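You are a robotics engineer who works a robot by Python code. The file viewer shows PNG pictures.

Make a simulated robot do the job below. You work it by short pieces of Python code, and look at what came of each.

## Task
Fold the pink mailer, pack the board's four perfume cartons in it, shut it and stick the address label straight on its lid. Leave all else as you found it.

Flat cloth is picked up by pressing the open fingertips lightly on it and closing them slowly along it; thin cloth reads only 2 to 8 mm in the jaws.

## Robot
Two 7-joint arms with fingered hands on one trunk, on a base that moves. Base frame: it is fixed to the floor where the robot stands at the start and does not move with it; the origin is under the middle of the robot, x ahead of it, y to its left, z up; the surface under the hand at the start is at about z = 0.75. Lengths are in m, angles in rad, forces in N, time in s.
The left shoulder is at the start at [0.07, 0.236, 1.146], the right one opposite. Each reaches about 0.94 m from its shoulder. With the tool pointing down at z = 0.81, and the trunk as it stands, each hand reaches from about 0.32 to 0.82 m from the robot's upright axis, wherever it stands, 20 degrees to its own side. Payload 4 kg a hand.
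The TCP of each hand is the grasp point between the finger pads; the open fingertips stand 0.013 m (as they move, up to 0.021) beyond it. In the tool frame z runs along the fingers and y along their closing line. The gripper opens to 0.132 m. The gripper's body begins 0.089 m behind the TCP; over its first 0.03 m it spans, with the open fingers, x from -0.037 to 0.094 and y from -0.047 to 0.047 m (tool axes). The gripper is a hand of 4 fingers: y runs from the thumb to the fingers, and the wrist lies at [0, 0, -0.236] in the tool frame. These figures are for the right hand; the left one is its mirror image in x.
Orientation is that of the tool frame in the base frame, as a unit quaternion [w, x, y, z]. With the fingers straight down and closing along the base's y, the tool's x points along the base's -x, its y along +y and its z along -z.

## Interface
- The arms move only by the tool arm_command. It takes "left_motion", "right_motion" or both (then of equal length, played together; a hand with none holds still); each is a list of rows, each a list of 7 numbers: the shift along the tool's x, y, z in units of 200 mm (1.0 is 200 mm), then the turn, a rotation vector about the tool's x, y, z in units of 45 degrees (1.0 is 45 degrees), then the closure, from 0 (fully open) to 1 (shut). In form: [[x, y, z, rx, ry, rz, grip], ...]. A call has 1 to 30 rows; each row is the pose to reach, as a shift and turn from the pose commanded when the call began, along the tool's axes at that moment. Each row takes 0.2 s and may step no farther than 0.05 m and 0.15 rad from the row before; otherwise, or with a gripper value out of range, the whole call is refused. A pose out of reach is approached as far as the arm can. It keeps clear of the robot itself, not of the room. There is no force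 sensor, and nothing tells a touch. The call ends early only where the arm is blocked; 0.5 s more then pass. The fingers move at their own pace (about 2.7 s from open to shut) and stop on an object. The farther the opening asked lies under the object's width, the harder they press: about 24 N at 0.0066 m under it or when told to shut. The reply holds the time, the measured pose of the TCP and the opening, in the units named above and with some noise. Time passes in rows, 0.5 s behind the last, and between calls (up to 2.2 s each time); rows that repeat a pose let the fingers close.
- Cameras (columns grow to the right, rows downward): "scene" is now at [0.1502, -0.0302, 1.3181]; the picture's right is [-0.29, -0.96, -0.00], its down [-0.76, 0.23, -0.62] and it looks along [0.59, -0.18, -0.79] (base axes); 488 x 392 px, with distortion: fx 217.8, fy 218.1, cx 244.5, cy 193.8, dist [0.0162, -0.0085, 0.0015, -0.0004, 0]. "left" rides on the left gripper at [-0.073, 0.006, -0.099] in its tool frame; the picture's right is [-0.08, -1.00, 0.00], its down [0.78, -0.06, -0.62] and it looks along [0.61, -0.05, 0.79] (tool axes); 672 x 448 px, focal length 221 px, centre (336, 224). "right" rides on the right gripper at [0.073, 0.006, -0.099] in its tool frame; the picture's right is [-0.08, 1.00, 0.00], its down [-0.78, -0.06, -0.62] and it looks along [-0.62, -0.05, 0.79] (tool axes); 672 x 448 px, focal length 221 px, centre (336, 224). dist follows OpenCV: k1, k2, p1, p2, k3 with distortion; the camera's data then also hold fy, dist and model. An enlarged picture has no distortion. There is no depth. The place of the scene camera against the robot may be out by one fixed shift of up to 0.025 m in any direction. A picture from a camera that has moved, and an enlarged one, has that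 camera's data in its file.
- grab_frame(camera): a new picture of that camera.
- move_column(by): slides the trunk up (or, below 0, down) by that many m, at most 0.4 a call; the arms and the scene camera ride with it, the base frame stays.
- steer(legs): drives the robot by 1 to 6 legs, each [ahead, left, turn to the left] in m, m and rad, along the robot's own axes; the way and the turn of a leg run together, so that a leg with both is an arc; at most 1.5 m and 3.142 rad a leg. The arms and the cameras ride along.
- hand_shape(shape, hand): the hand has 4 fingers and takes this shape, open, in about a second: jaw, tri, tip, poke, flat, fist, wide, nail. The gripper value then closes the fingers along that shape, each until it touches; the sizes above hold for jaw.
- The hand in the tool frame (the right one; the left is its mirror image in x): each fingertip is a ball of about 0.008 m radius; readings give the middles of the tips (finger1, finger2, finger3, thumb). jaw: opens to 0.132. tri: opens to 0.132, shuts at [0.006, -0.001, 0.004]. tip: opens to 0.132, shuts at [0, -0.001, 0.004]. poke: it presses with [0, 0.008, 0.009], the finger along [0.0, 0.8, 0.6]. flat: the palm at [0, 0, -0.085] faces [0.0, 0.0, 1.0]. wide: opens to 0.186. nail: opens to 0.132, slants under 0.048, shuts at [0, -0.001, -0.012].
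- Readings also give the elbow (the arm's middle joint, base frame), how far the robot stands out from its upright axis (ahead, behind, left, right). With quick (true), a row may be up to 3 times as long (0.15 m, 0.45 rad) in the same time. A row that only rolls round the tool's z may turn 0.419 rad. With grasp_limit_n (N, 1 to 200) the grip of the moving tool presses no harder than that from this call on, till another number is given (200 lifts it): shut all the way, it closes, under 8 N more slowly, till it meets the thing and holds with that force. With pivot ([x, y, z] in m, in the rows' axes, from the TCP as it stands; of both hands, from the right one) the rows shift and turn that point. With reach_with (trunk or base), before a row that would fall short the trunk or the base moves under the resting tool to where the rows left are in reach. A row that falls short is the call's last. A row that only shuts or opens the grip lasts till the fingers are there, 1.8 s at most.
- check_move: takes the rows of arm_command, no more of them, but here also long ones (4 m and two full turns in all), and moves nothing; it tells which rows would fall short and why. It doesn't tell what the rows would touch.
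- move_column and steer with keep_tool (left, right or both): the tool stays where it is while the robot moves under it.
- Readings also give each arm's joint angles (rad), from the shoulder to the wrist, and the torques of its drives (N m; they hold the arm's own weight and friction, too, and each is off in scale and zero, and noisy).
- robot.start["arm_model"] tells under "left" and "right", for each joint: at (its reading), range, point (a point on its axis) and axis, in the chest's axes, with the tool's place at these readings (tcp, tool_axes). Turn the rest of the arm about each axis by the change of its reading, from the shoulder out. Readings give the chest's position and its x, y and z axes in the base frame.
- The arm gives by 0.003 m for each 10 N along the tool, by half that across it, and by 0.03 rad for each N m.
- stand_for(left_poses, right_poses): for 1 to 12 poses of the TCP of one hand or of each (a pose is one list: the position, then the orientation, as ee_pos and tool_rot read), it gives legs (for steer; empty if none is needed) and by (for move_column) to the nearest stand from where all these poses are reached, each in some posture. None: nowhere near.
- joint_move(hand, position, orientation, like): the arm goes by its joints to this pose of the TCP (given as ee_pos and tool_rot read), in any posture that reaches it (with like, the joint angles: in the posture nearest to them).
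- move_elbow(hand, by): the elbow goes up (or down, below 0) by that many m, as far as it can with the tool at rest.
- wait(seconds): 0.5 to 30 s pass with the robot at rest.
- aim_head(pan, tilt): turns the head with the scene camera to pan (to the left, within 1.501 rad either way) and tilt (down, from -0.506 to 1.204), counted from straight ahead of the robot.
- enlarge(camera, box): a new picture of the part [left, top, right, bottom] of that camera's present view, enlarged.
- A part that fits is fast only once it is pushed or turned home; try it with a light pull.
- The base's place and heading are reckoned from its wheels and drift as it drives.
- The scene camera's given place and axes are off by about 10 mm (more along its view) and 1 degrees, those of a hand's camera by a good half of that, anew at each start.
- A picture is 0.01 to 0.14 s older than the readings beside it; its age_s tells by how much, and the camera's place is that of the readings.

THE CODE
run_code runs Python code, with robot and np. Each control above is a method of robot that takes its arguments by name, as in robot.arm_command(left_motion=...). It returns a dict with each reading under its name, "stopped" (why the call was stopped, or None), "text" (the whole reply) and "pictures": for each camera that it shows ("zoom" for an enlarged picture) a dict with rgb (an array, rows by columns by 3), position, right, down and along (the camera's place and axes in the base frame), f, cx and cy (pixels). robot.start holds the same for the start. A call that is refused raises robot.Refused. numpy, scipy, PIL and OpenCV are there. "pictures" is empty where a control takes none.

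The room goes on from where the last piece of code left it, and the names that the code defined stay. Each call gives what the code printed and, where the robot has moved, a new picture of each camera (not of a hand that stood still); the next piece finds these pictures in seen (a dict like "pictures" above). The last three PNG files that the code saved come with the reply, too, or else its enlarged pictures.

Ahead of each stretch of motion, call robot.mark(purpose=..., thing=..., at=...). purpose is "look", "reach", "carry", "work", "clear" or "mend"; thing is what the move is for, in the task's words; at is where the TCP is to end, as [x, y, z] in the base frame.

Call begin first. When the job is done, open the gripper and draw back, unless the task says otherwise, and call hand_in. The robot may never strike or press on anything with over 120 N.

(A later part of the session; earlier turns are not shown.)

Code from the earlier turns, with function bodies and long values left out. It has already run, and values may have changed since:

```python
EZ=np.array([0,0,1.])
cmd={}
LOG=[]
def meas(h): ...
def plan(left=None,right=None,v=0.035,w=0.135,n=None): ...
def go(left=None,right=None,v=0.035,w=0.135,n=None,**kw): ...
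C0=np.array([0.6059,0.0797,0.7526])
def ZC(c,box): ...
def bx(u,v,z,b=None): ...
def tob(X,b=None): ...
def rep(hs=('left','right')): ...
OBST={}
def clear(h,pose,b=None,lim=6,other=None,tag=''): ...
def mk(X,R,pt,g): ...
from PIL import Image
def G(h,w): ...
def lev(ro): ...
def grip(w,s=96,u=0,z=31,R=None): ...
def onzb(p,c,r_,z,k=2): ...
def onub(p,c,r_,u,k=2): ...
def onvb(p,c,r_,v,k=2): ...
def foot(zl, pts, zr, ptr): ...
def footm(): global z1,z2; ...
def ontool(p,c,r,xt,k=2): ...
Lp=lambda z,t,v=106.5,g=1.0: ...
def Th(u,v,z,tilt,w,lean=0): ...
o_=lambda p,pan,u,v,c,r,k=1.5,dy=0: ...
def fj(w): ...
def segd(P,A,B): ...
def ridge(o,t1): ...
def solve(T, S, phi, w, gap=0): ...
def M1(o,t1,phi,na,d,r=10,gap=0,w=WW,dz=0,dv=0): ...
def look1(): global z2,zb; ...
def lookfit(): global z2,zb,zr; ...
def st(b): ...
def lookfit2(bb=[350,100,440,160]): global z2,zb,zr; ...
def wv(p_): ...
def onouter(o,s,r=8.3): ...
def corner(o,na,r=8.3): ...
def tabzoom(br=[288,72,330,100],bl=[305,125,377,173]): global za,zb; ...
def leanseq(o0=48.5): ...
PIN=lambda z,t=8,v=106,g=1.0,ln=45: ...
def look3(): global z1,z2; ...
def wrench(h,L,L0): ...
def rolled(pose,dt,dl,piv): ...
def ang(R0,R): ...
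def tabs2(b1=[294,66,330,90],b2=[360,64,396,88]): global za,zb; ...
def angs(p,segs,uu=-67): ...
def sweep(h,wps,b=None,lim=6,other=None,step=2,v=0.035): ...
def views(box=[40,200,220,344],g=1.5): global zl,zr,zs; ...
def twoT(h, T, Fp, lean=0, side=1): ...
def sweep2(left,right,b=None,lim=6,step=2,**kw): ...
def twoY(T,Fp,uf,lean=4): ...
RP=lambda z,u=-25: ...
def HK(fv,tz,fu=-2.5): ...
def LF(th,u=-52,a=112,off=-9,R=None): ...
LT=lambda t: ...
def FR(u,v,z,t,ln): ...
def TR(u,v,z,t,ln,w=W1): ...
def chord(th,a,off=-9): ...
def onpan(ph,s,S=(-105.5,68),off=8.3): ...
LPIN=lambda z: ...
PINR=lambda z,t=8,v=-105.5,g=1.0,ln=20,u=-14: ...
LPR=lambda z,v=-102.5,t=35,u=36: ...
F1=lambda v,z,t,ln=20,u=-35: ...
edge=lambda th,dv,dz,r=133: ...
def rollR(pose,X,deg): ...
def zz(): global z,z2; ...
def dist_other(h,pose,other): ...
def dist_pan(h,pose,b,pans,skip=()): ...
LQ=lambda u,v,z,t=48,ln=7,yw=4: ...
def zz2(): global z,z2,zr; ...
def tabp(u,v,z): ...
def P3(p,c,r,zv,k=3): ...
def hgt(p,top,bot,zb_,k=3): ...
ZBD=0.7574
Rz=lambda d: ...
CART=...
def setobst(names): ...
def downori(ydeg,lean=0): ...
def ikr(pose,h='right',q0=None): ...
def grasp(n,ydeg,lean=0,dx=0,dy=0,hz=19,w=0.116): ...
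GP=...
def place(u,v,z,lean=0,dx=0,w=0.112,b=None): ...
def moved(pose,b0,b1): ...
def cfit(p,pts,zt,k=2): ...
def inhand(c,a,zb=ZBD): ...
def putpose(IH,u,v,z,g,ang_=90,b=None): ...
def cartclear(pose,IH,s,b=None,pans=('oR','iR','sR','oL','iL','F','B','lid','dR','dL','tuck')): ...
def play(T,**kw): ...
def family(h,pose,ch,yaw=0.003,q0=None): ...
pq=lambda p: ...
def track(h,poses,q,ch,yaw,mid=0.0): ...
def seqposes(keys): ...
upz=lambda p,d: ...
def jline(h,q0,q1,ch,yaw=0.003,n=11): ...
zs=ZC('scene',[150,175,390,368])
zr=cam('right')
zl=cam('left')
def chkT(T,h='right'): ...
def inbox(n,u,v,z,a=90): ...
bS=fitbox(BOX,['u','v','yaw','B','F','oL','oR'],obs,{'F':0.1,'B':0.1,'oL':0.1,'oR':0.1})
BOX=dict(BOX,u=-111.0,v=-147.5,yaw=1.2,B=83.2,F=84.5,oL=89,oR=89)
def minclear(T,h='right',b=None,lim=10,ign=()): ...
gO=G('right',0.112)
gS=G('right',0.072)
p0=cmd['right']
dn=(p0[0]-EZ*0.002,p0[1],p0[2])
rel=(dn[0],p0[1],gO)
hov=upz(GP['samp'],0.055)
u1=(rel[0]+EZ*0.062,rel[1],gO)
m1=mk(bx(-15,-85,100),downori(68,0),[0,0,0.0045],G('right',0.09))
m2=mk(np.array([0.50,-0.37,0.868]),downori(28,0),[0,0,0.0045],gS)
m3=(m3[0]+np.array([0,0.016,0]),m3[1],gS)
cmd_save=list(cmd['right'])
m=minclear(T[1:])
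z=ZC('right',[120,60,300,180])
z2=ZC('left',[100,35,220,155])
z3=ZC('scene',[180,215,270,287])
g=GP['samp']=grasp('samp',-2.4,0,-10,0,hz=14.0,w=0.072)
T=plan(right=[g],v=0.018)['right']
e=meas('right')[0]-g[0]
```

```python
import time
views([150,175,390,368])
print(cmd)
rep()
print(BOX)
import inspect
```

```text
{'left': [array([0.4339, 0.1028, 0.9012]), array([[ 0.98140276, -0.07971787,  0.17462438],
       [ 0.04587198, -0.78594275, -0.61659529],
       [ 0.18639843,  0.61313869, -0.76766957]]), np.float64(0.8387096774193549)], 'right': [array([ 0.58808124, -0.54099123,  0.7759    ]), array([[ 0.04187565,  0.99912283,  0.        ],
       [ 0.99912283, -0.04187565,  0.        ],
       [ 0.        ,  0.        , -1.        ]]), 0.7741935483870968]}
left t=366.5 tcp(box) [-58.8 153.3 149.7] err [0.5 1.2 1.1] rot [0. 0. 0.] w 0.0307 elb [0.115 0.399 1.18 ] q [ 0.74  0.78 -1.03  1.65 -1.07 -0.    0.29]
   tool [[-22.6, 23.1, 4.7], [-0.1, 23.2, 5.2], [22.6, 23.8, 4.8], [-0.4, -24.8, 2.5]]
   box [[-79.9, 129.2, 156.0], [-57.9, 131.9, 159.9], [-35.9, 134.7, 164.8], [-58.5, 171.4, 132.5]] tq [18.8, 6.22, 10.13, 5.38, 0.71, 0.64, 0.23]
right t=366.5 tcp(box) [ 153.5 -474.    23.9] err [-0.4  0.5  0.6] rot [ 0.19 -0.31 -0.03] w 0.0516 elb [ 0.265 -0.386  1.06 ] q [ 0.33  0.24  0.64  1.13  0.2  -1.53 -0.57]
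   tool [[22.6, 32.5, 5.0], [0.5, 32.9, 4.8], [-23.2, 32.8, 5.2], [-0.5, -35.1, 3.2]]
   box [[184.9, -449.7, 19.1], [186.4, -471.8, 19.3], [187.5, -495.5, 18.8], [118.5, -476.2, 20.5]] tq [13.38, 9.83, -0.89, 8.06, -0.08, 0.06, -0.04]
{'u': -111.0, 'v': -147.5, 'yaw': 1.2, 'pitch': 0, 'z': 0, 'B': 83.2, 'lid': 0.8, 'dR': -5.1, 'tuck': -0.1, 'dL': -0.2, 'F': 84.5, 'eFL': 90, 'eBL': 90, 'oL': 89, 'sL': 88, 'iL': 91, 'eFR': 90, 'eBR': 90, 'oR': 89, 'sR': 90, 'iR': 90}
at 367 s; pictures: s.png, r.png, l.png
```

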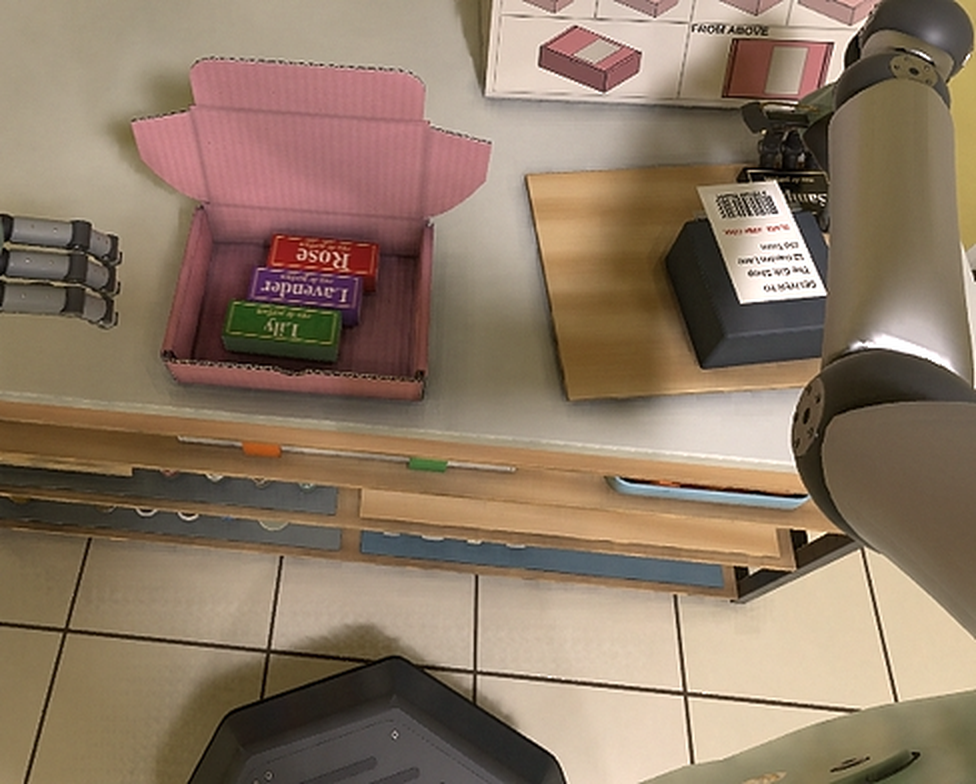

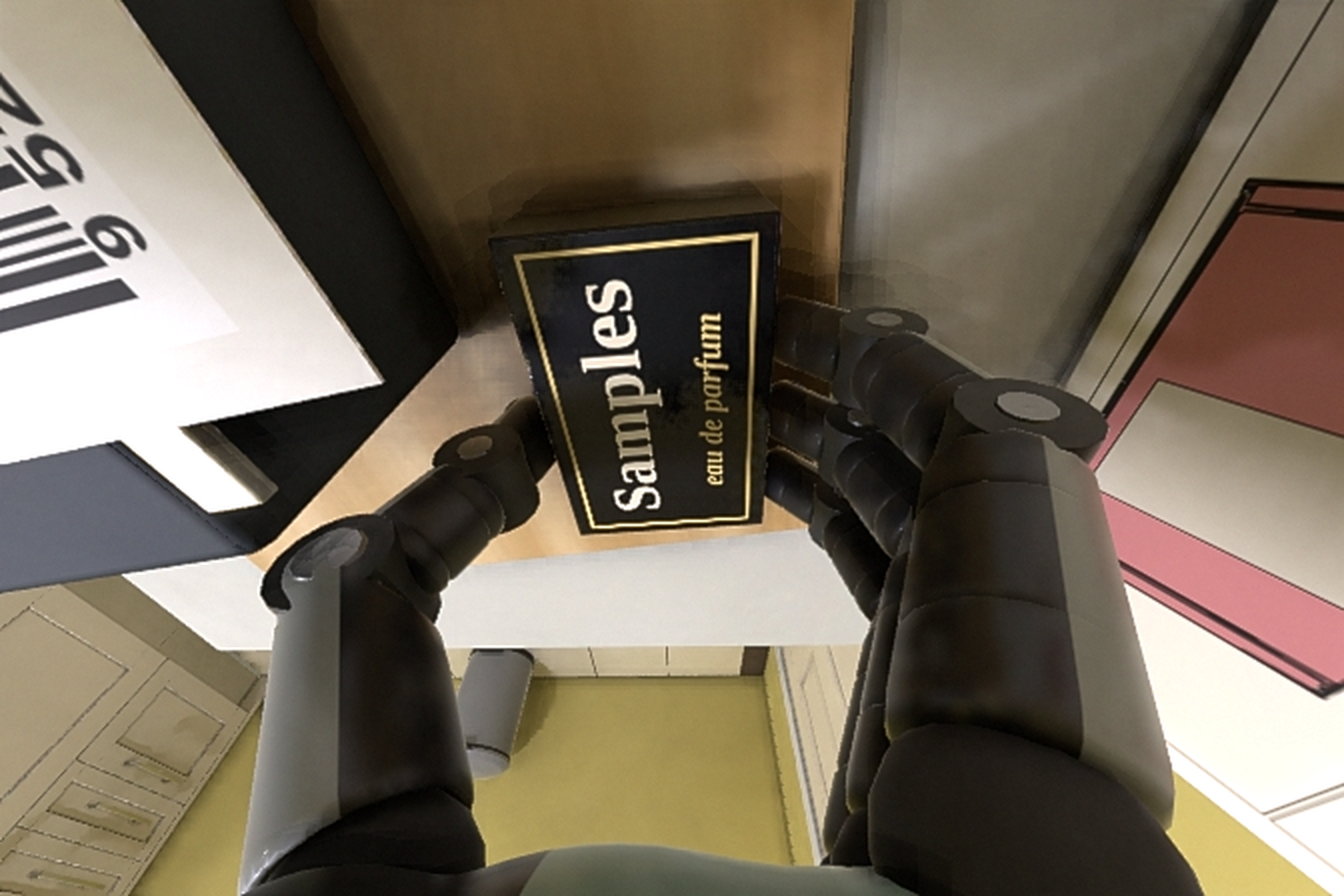

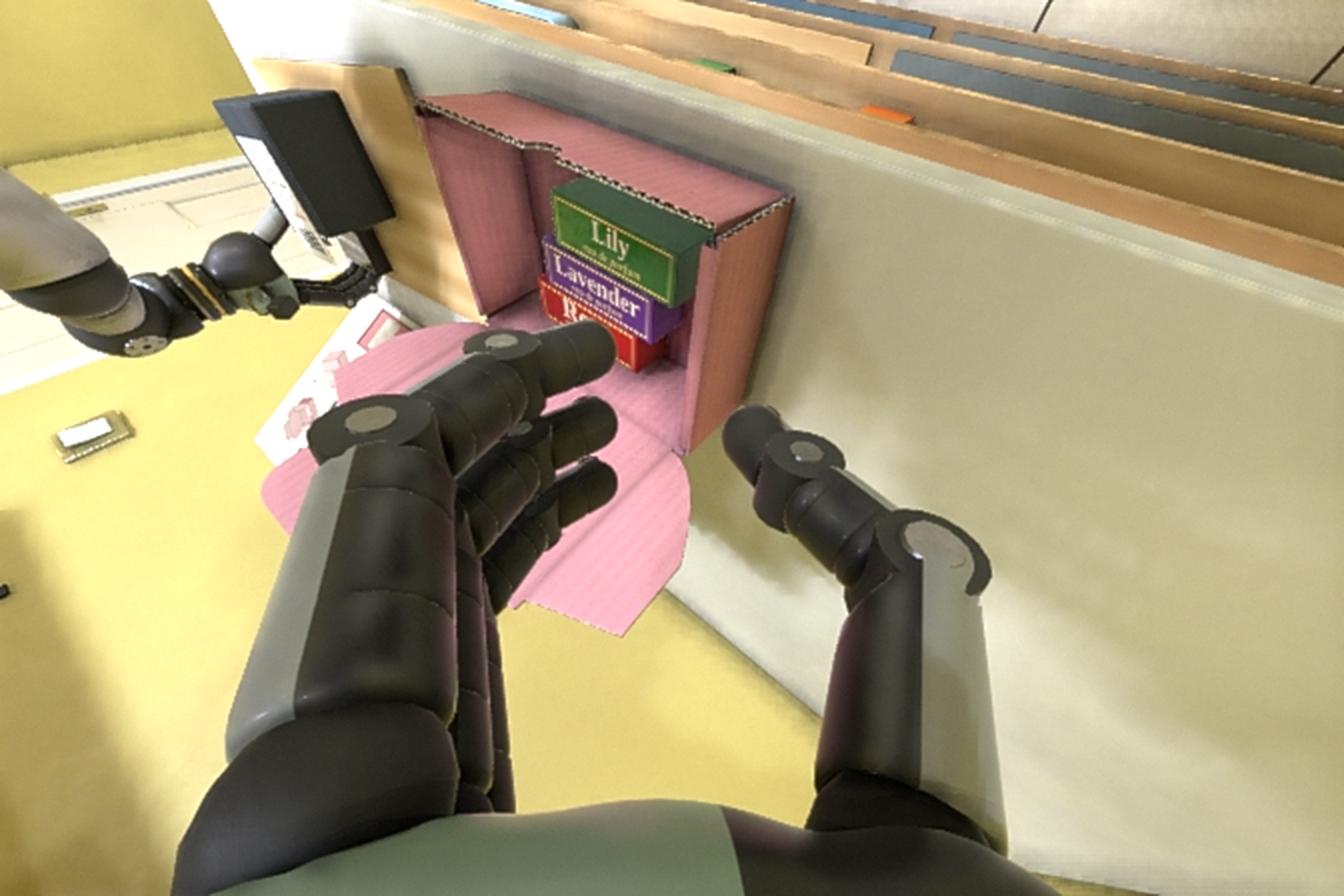

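```python
c,a=cfit(zr,[(762,524),(780,210),(489,238),(581,535)],0.7784)
print(CART)
IH=inhand(c,a); print(IH)
print(OBST.keys())
for a_ in (0,180,90,-90):
    P=putpose(IH,8,0,34,cmd['right'][2],a_)
    print(a_,np.round(P[0],4),np.round(P[1][:,0],2),np.round(P[1][:,1],2))
```

```text
[[0.6139, -0.58], [0.6176, -0.4921], [0.5605, -0.4898], [0.5564, -0.578]] c [ 0.5871 -0.535 ] ang 87.5 size 0.0882 0.0573
{'rose': {'c': array([ 0.52424253, -0.0691297 ]), 'a': np.float64(83.68712731765646), 's': (100, 33, 33), 'zb': np.float64(0.7536)}, 'lav': {'c': array([ 0.49178607, -0.05342953]), 'a': np.float64(83.31539138766108), 's': (100, 33, 33), 'zb': np.float64(0.7536)}, 'lily': {'c': array([ 0.45855217, -0.03439232]), 'a': np.float64(83.09873795775528), 's': (100, 33, 33), 'zb': np.float64(0.7536)}, 'samp': {'c': array([ 0.5885, -0.531 ]), 'a': 87.6, 's': (84, 54, 22)}}
(array([ 0.00536063, -0.00092685,  0.019111  ]), array([[ 0.99999444,  0.00155685,  0.00294753],
       [ 0.00154034, -0.99998316,  0.00559512],
       [ 0.0029562 , -0.00559054, -0.99998   ]]))
dict_keys(['disp', 'board', 'label', 'bar', 'rose', 'lav', 'lily', 'samp'])
0 [ 0.4813 -0.0553  0.8057] [ 1.   -0.09  0.  ] [-0.09 -1.    0.01]
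180 [ 0.4923 -0.0546  0.8057] [-1.    0.09  0.  ] [0.09 1.   0.01]
90 [ 0.4871 -0.0604  0.8057] [0.09 1.   0.  ] [ 1.   -0.09  0.01]
-90 [ 0.4865 -0.0495  0.8057] [-0.09 -1.    0.  ] [-1.    0.09  0.01]
at 367 s; pictures: none, as the robot has not moved
```

```python
setobst(['rose','lav','lily'])
g=cmd['right'][2]; S=(86,56,25)
Pf=putpose(IH,6,0,34,g,180)
p0,R0,_=cmd['right']
A1=(p0+[0.004,-0.006,0.03],R0,g,0.02)
A2=(p0+[0.008,-0.012,0.105],R0,g)
Rm=Rz(15)@R0
A3=(np.array([0.555,-0.46,0.895]),Rz(12)@R0,g)
A4=(np.array([0.49,-0.25,0.895]),Rz(55)@R0,g)
A5=(Pf[0]+[-0.004,-0.03,0.075],Rz(-5)@Pf[1],g)
A6=upz(Pf,0.035)
T=plan(right=[A1,A2,A3,A4,A5,A6],v=0.04)
print(len(T['right']))
print(minclear(T['right'],'right',lim=12))
print([cartclear(p,IH,S) for p in T['right']])
chkT(T['right'])
T2=T['right']+[upz(Pf,0.015),Pf]
chkT(T2)
clear('right',Pf,BOX,15,cmd['left'])
```

```text
18
99
[(22.0, 'disp'), (23.1, 'label'), (13.9, 'label'), (30.3, 'label'), (33.1, 'label'), (38.4, 'label'), (41.3, 'label'), (41.4, 'label'), (41.8, 'label'), (47.8, 'disp'), (61.7, 'dR'), (41.4, 'dR'), (15.5, 'dR'), (16.9, 'dR'), (22.3, 'lid'), (28.8, 'lid'), (28.5, 'lid'), (27.3, 'lid')]
every row is in reach
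every row is in reach
 [11, 1, 53] f3T-rose:6 thT-rose:15 f1T-lav:9 f2T-lav:6 f3T-lav:7 thT-lav:6 f1T-lily:6 f2T-lily:14 thT-lily:15
at 367 s; pictures: scene
```

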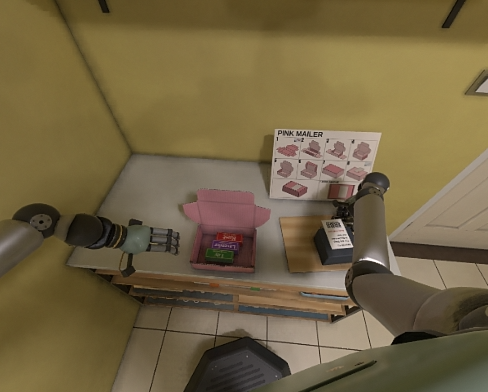

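```python
A4=(np.array([0.478,-0.25,0.895]),Rz(55)@R0,g)
A5=(Pf[0]+[-0.012,-0.03,0.075],Rz(-5)@Pf[1],g)
A6=upz(Pf,0.025)
T=plan(right=[A1,A2,A3,A4,A5,A6],v=0.038)
print(min(cartclear(p,IH,S) for p in T['right']),minclear(T['right'],'right',lim=12))
if chkT(T['right']):
    robot.mark(purpose='carry',thing='Samples perfume carton',at=Pf[0].tolist())
    play(T); rep()
views([180,215,270,287])
```

```text
(14.1, 'label') 99
every row is in reach
left t=371.6 tcp(box) [-59.  153.3 150.1] err [0.3 1.1 1.5] rot [-0.11 -0.01 -0.01] w 0.0307 elb [0.115 0.399 1.18 ] q [ 0.74  0.78 -1.03  1.65 -1.07 -0.    0.29]
   tool [[-22.6, 23.1, 4.7], [-0.1, 23.2, 5.2], [22.6, 23.8, 4.8], [-0.4, -24.8, 2.5]]
   box [[-80.1, 129.2, 156.5], [-58.1, 131.9, 160.4], [-36.1, 134.7, 165.3], [-58.7, 171.3, 132.9]] tq [18.74, 6.11, 10.04, 5.46, 0.79, 0.6, 0.3]
right t=371.6 tcp(box) [12.3  1.6 80.4] err [0.8 0.8 2.3] rot [ 0.13 -0.03 -0.15] w 0.0517 elb [ 0.189 -0.256  1.032] q [ 0.19 -0.09 -0.28  1.55 -0.16 -1.76 -0.76]
   tool [[22.6, 32.5, 5.0], [0.5, 32.9, 4.8], [-23.2, 32.8, 5.2], [-0.5, -35.1, 3.2]]
   box [[-10.3, 34.1, 75.7], [11.8, 34.5, 75.9], [35.5, 34.4, 75.4], [12.7, -33.5, 76.9]] tq [13.23, -4.21, -0.55, 8.21, -0.11, -0.03, -0.08]
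at 372 s; pictures: scene, right, s.png, r.png, l.png
```

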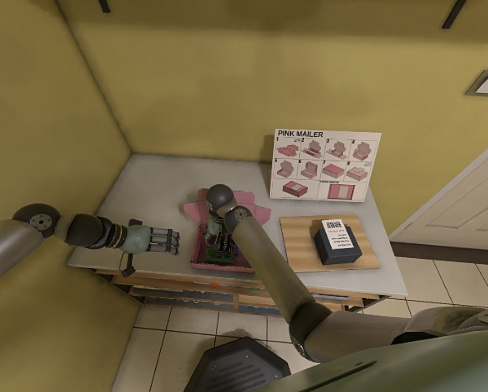

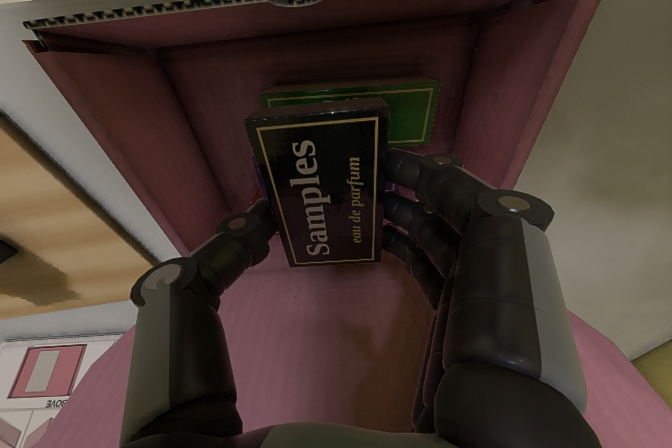

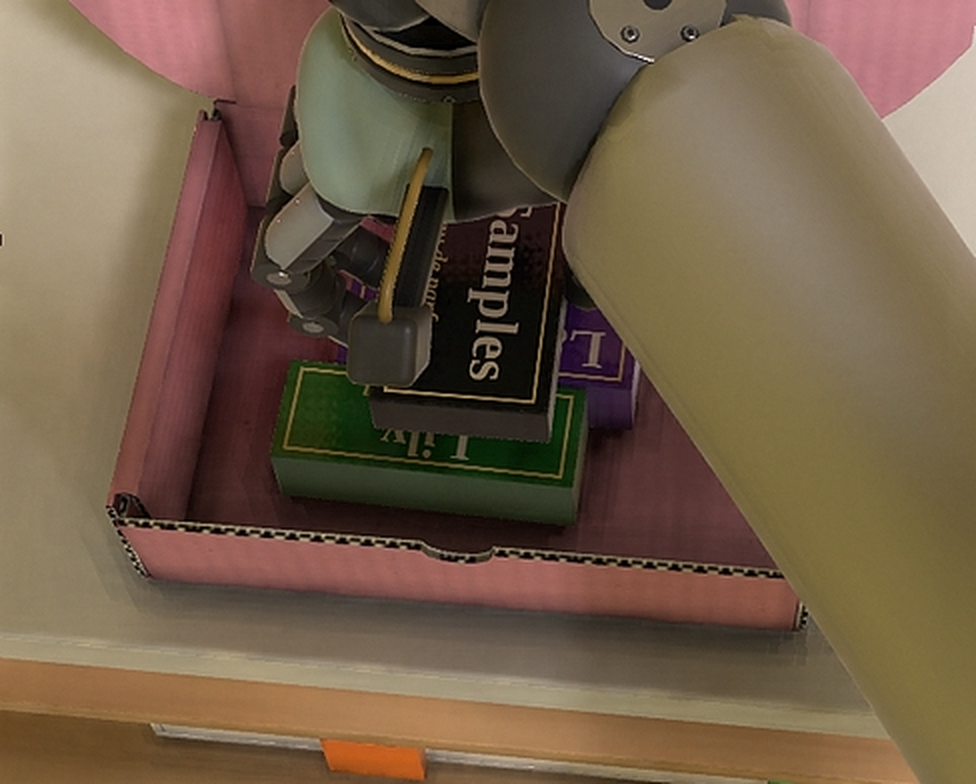

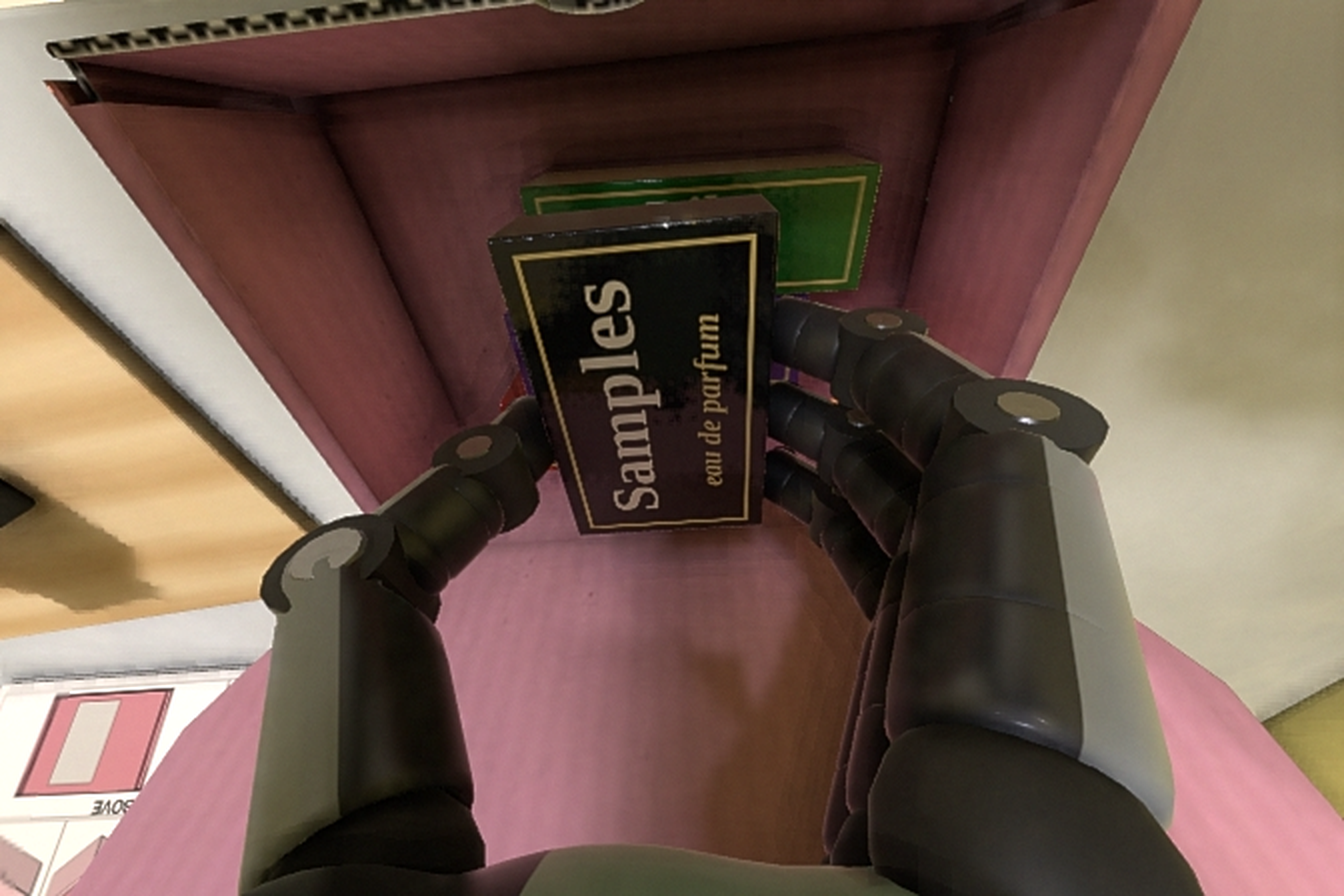

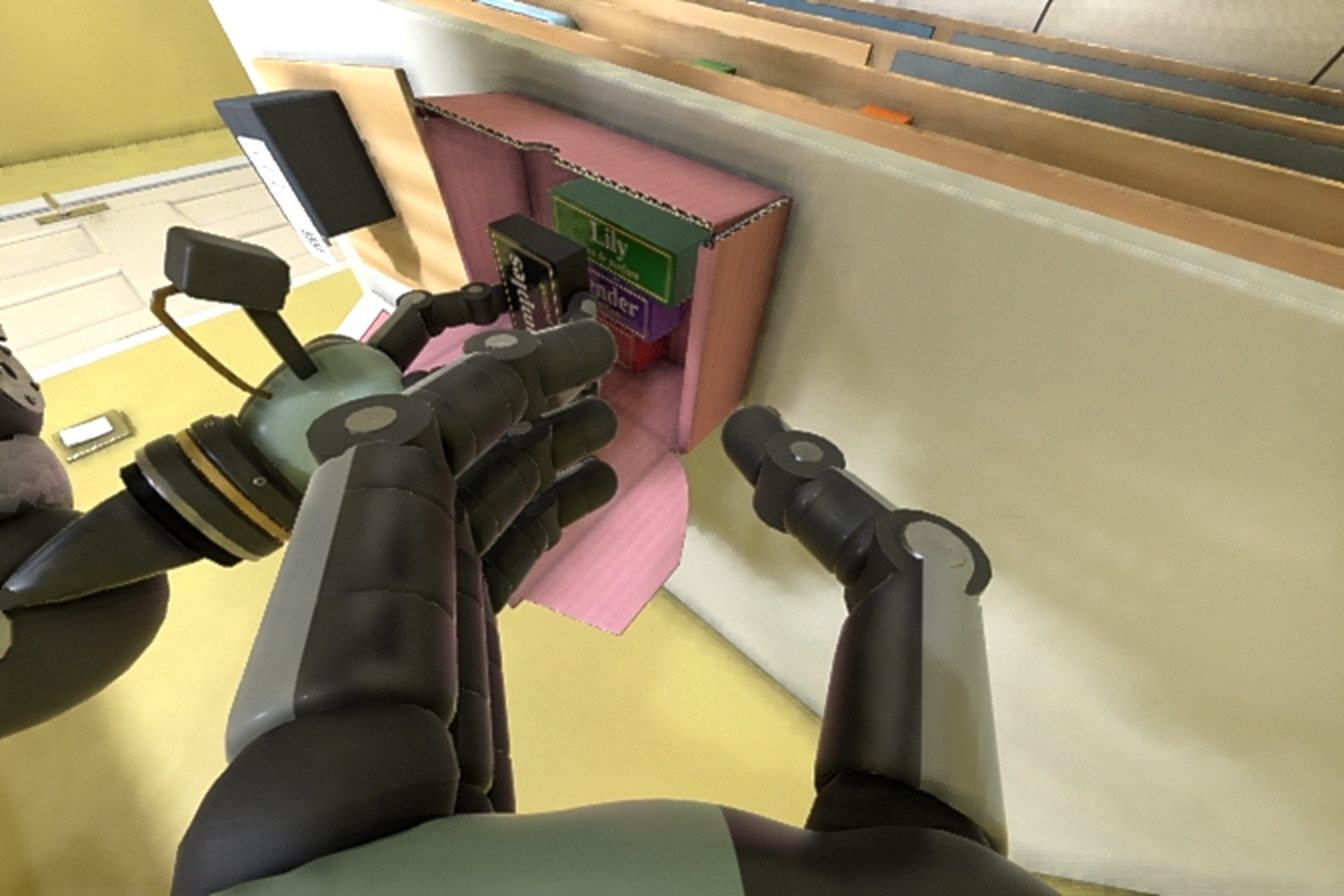

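```python
p,R=meas('right'); cb=p+R@IH[0]; print(tob(cb,BOX))
uf=tob(cb,BOX)[0]-43
for nm,pp,pts in (('l',zl,[(488,225),(520,213),(587,250),(552,260)]),('s',zs,[(551,408),(550,441),(375,428),(372,398)]),('r',zr,[(489,238),(521,214),(760,196),(780,210)])):
    print(nm,[np.round(onub(pp,c_/2,r_/2,uf),1).tolist() for c_,r_ in pts])
```

```text
[ 6.85491643  0.79500193 61.29505731]
l [[-36.1, -297.0, 98.6], [-36.1, -305.0, 84.6], [-36.1, -249.8, 84.7], [-36.1, -246.3, 97.8]]
s [[-36.1, 44.9, 210.4], [-36.1, 46.3, 200.8], [-36.1, 70.2, 200.9], [-36.1, 69.2, 209.5]]
r [[-36.1, 355.1, 624.8], [-36.1, 263.1, 523.6], [-36.1, 210.2, 568.9], [-36.1, 255.7, 670.2]]
at 372 s; pictures: none, as the robot has not moved
```

```python
for nm,pp,pts in (('l',zl,[(488,225),(520,213),(587,250),(552,260)]),('s',zs,[(551,408),(550,441),(375,428),(372,398)]),('r',zr,[(489,238),(521,214),(760,196),(780,210)])):
    print(nm,[np.round(onub(pp,c_,r_,uf),1).tolist() for c_,r_ in pts])
```

```text
l [[-36.1, -30.8, 79.8], [-36.1, -30.6, 57.8], [-36.1, 26.8, 60.2], [-36.1, 21.8, 80.0]]
s [[-36.1, -25.0, 89.9], [-36.1, -23.8, 64.3], [-36.1, 31.7, 64.1], [-36.1, 30.5, 87.3]]
r [[-36.1, -35.2, 64.0], [-36.1, -35.3, 35.4], [-36.1, 31.2, 45.3], [-36.1, 32.5, 65.2]]
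at 372 s; pictures: none, as the robot has not moved
```

```python
Pf=putpose(IH,6,-3,32.5,g,180)
robot.mark(purpose='carry',thing='Samples perfume carton',at=Pf[0].tolist())
Lref=LOG[-1]
go(right=[(Pf[0],Pf[1],g)],v=0.012)
rep(); print(wrench('right',LOG[-1],Lref))
```

```text
left t=372.9 tcp(box) [-59.  153.2 150.2] err [0.3 1.  1.6] rot [-0.11 -0.01 -0.01] w 0.0307 elb [0.115 0.399 1.18 ] q [ 0.74  0.78 -1.03  1.65 -1.07 -0.    0.29]
   tool [[-22.6, 23.1, 4.7], [-0.1, 23.2, 5.2], [22.6, 23.8, 4.8], [-0.4, -24.8, 2.5]]
   box [[-80.1, 129.1, 156.6], [-58.1, 131.8, 160.5], [-36.1, 134.6, 165.4], [-58.7, 171.2, 133.0]] tq [18.79, 6.17, 10.0, 4.78, 0.76, 0.64, 0.29]
right t=372.9 tcp(box) [11.5 -1.8 51.9] err [0.  0.4 0.3] rot [ 0.13 -0.03 -0.15] w 0.0517 elb [ 0.19  -0.26   1.032] q [ 0.18 -0.08 -0.29  1.49 -0.16 -1.69 -0.76]
   tool [[22.6, 32.5, 5.0], [0.5, 32.9, 4.8], [-23.2, 32.8, 5.2], [-0.5, -35.1, 3.2]]
   box [[-11.1, 30.7, 47.2], [11.0, 31.1, 47.4], [34.7, 31.0, 46.9], [11.9, -36.9, 48.4]] tq [13.16, -4.38, -0.6, 8.13, -0.05, 0.02, -0.06]
(array([-0.1, -0.3,  0.3]), array([-0.06, -0.11,  0.02]), array([-0. , -0.3,  0.3]), array([-0.01, -0.07,  0.01, -0.01,  0.07, -0.  ,  0.02]))
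at 373 s; pictures: scene, right
```

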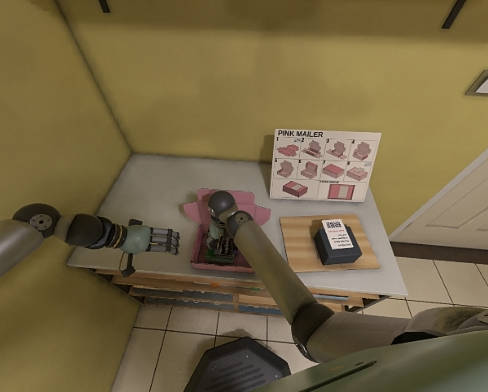

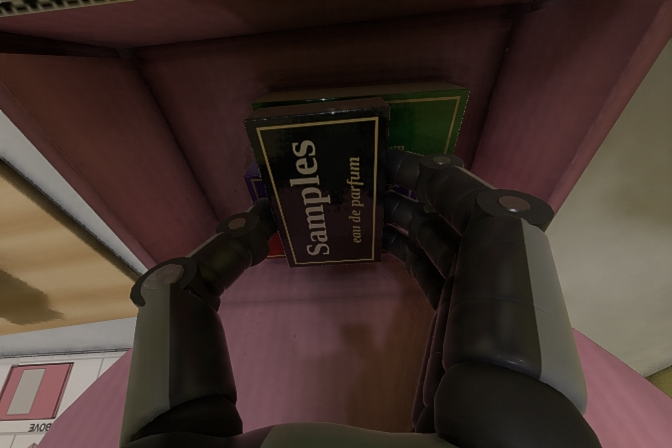

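```python
P1=upz(Pf,-0.002)
go(right=[P1],v=0.012)
print(wrench('right',LOG[-1],Lref)[0], tob(meas('right')[0],BOX))
```

```text
[ 0.7  0.4 -0.1] [11.39198671 -2.03077199 50.4       ]
at 373 s; pictures: scene
```

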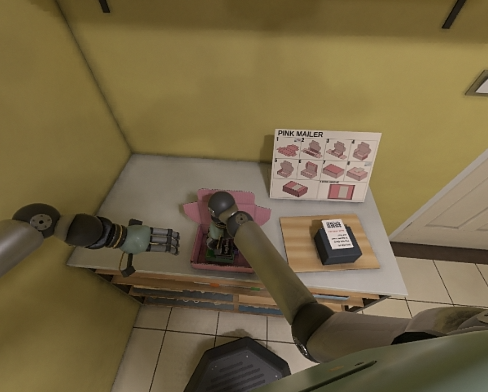

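```python
views([195,235,255,283])
z2=ZC('left',[240,75,360,185])
```

```text
at 373 s; pictures: s.png, r.png, l.png
```

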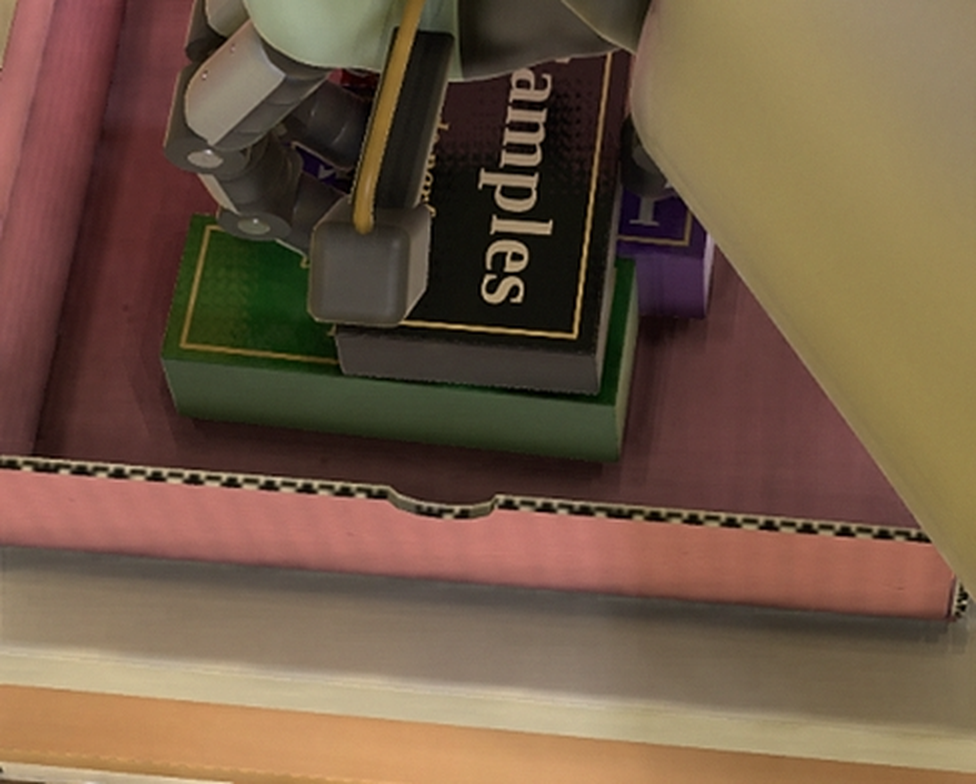

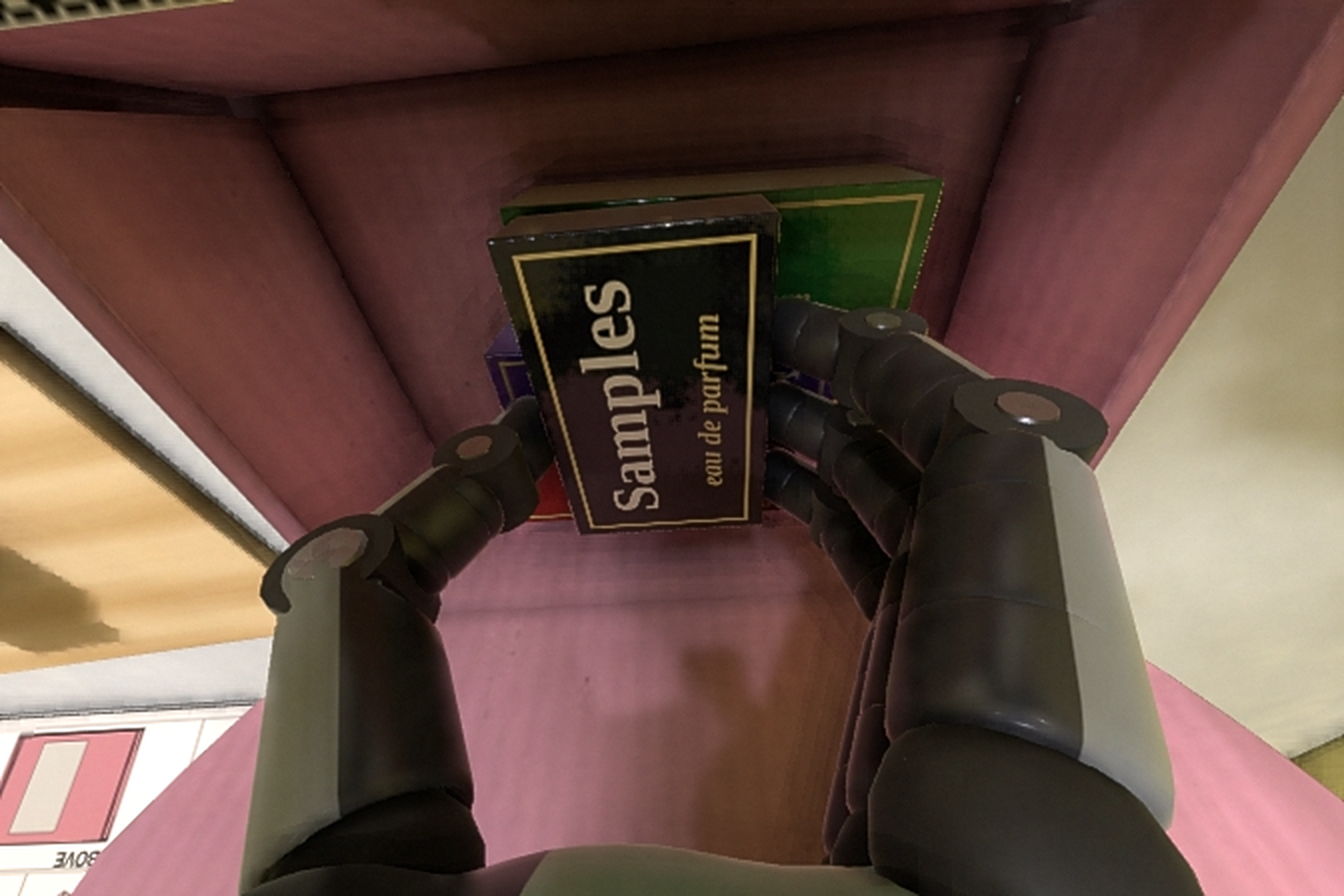

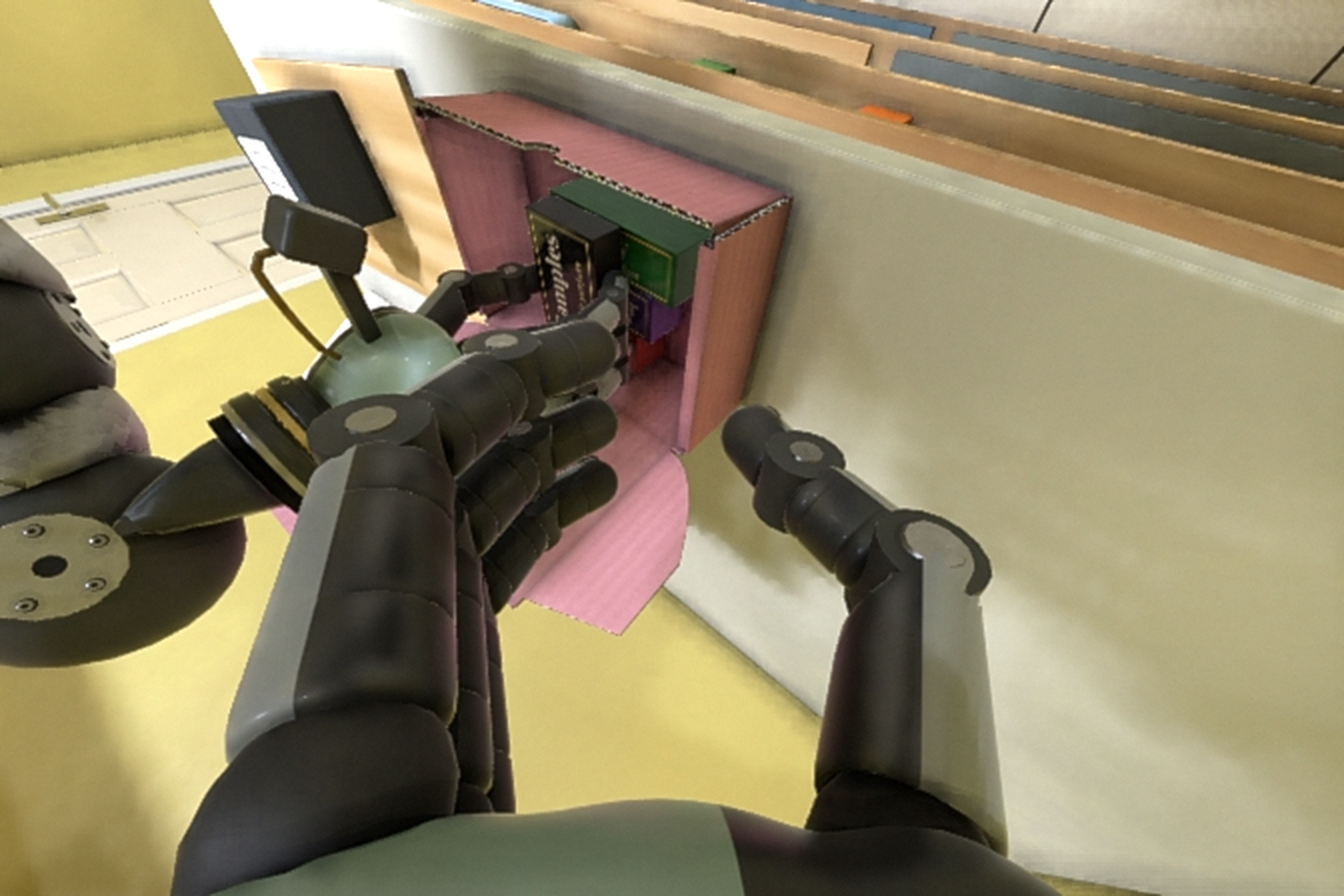

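```python
robot.mark(purpose='clear',thing='Samples perfume carton',at=P1[0].tolist())
P2=upz(P1,-0.001)
play({'right':[(P2[0],P2[1],g),(P2[0],P2[1],G('right',0.052)),(P2[0],P2[1],G('right',0.062)),(P2[0],P2[1],G('right',0.074))]})
rep(); views([195,235,255,283])
```

```text
left t=375.2 tcp(box) [-59.  153.3 150.2] err [0.3 1.1 1.6] rot [-0.11 -0.01 -0.01] w 0.0307 elb [0.115 0.399 1.18 ] q [ 0.74  0.78 -1.03  1.65 -1.07 -0.    0.29]
   tool [[-22.6, 23.1, 4.7], [-0.1, 23.2, 5.2], [22.6, 23.8, 4.8], [-0.4, -24.8, 2.5]]
   box [[-80.1, 129.2, 156.6], [-58.1, 131.9, 160.5], [-36.1, 134.7, 165.4], [-58.7, 171.3, 133.0]] tq [18.42, 6.42, 9.92, 4.98, 0.77, 0.61, 0.25]
right t=375.2 tcp(box) [11.9 -0.2 49.6] err [0.5 2.  1. ] rot [ 0.13 -0.03 -0.26] w 0.0724 elb [ 0.19  -0.26   1.032] q [ 0.18 -0.08 -0.29  1.49 -0.16 -1.68 -0.76]
   tool [[23.0, 45.2, 4.9], [-0.4, 45.0, 5.3], [-22.8, 45.6, 5.7], [-0.2, -45.4, 3.8]]
   box [[-11.0, 45.1, 45.1], [12.4, 44.9, 44.7], [34.8, 45.4, 44.2], [12.0, -45.5, 45.4]] tq [12.51, -4.03, -0.87, 7.94, -0.07, -0.03, -0.06]
at 375 s; pictures: scene, right, s.png, r.png, l.png
```

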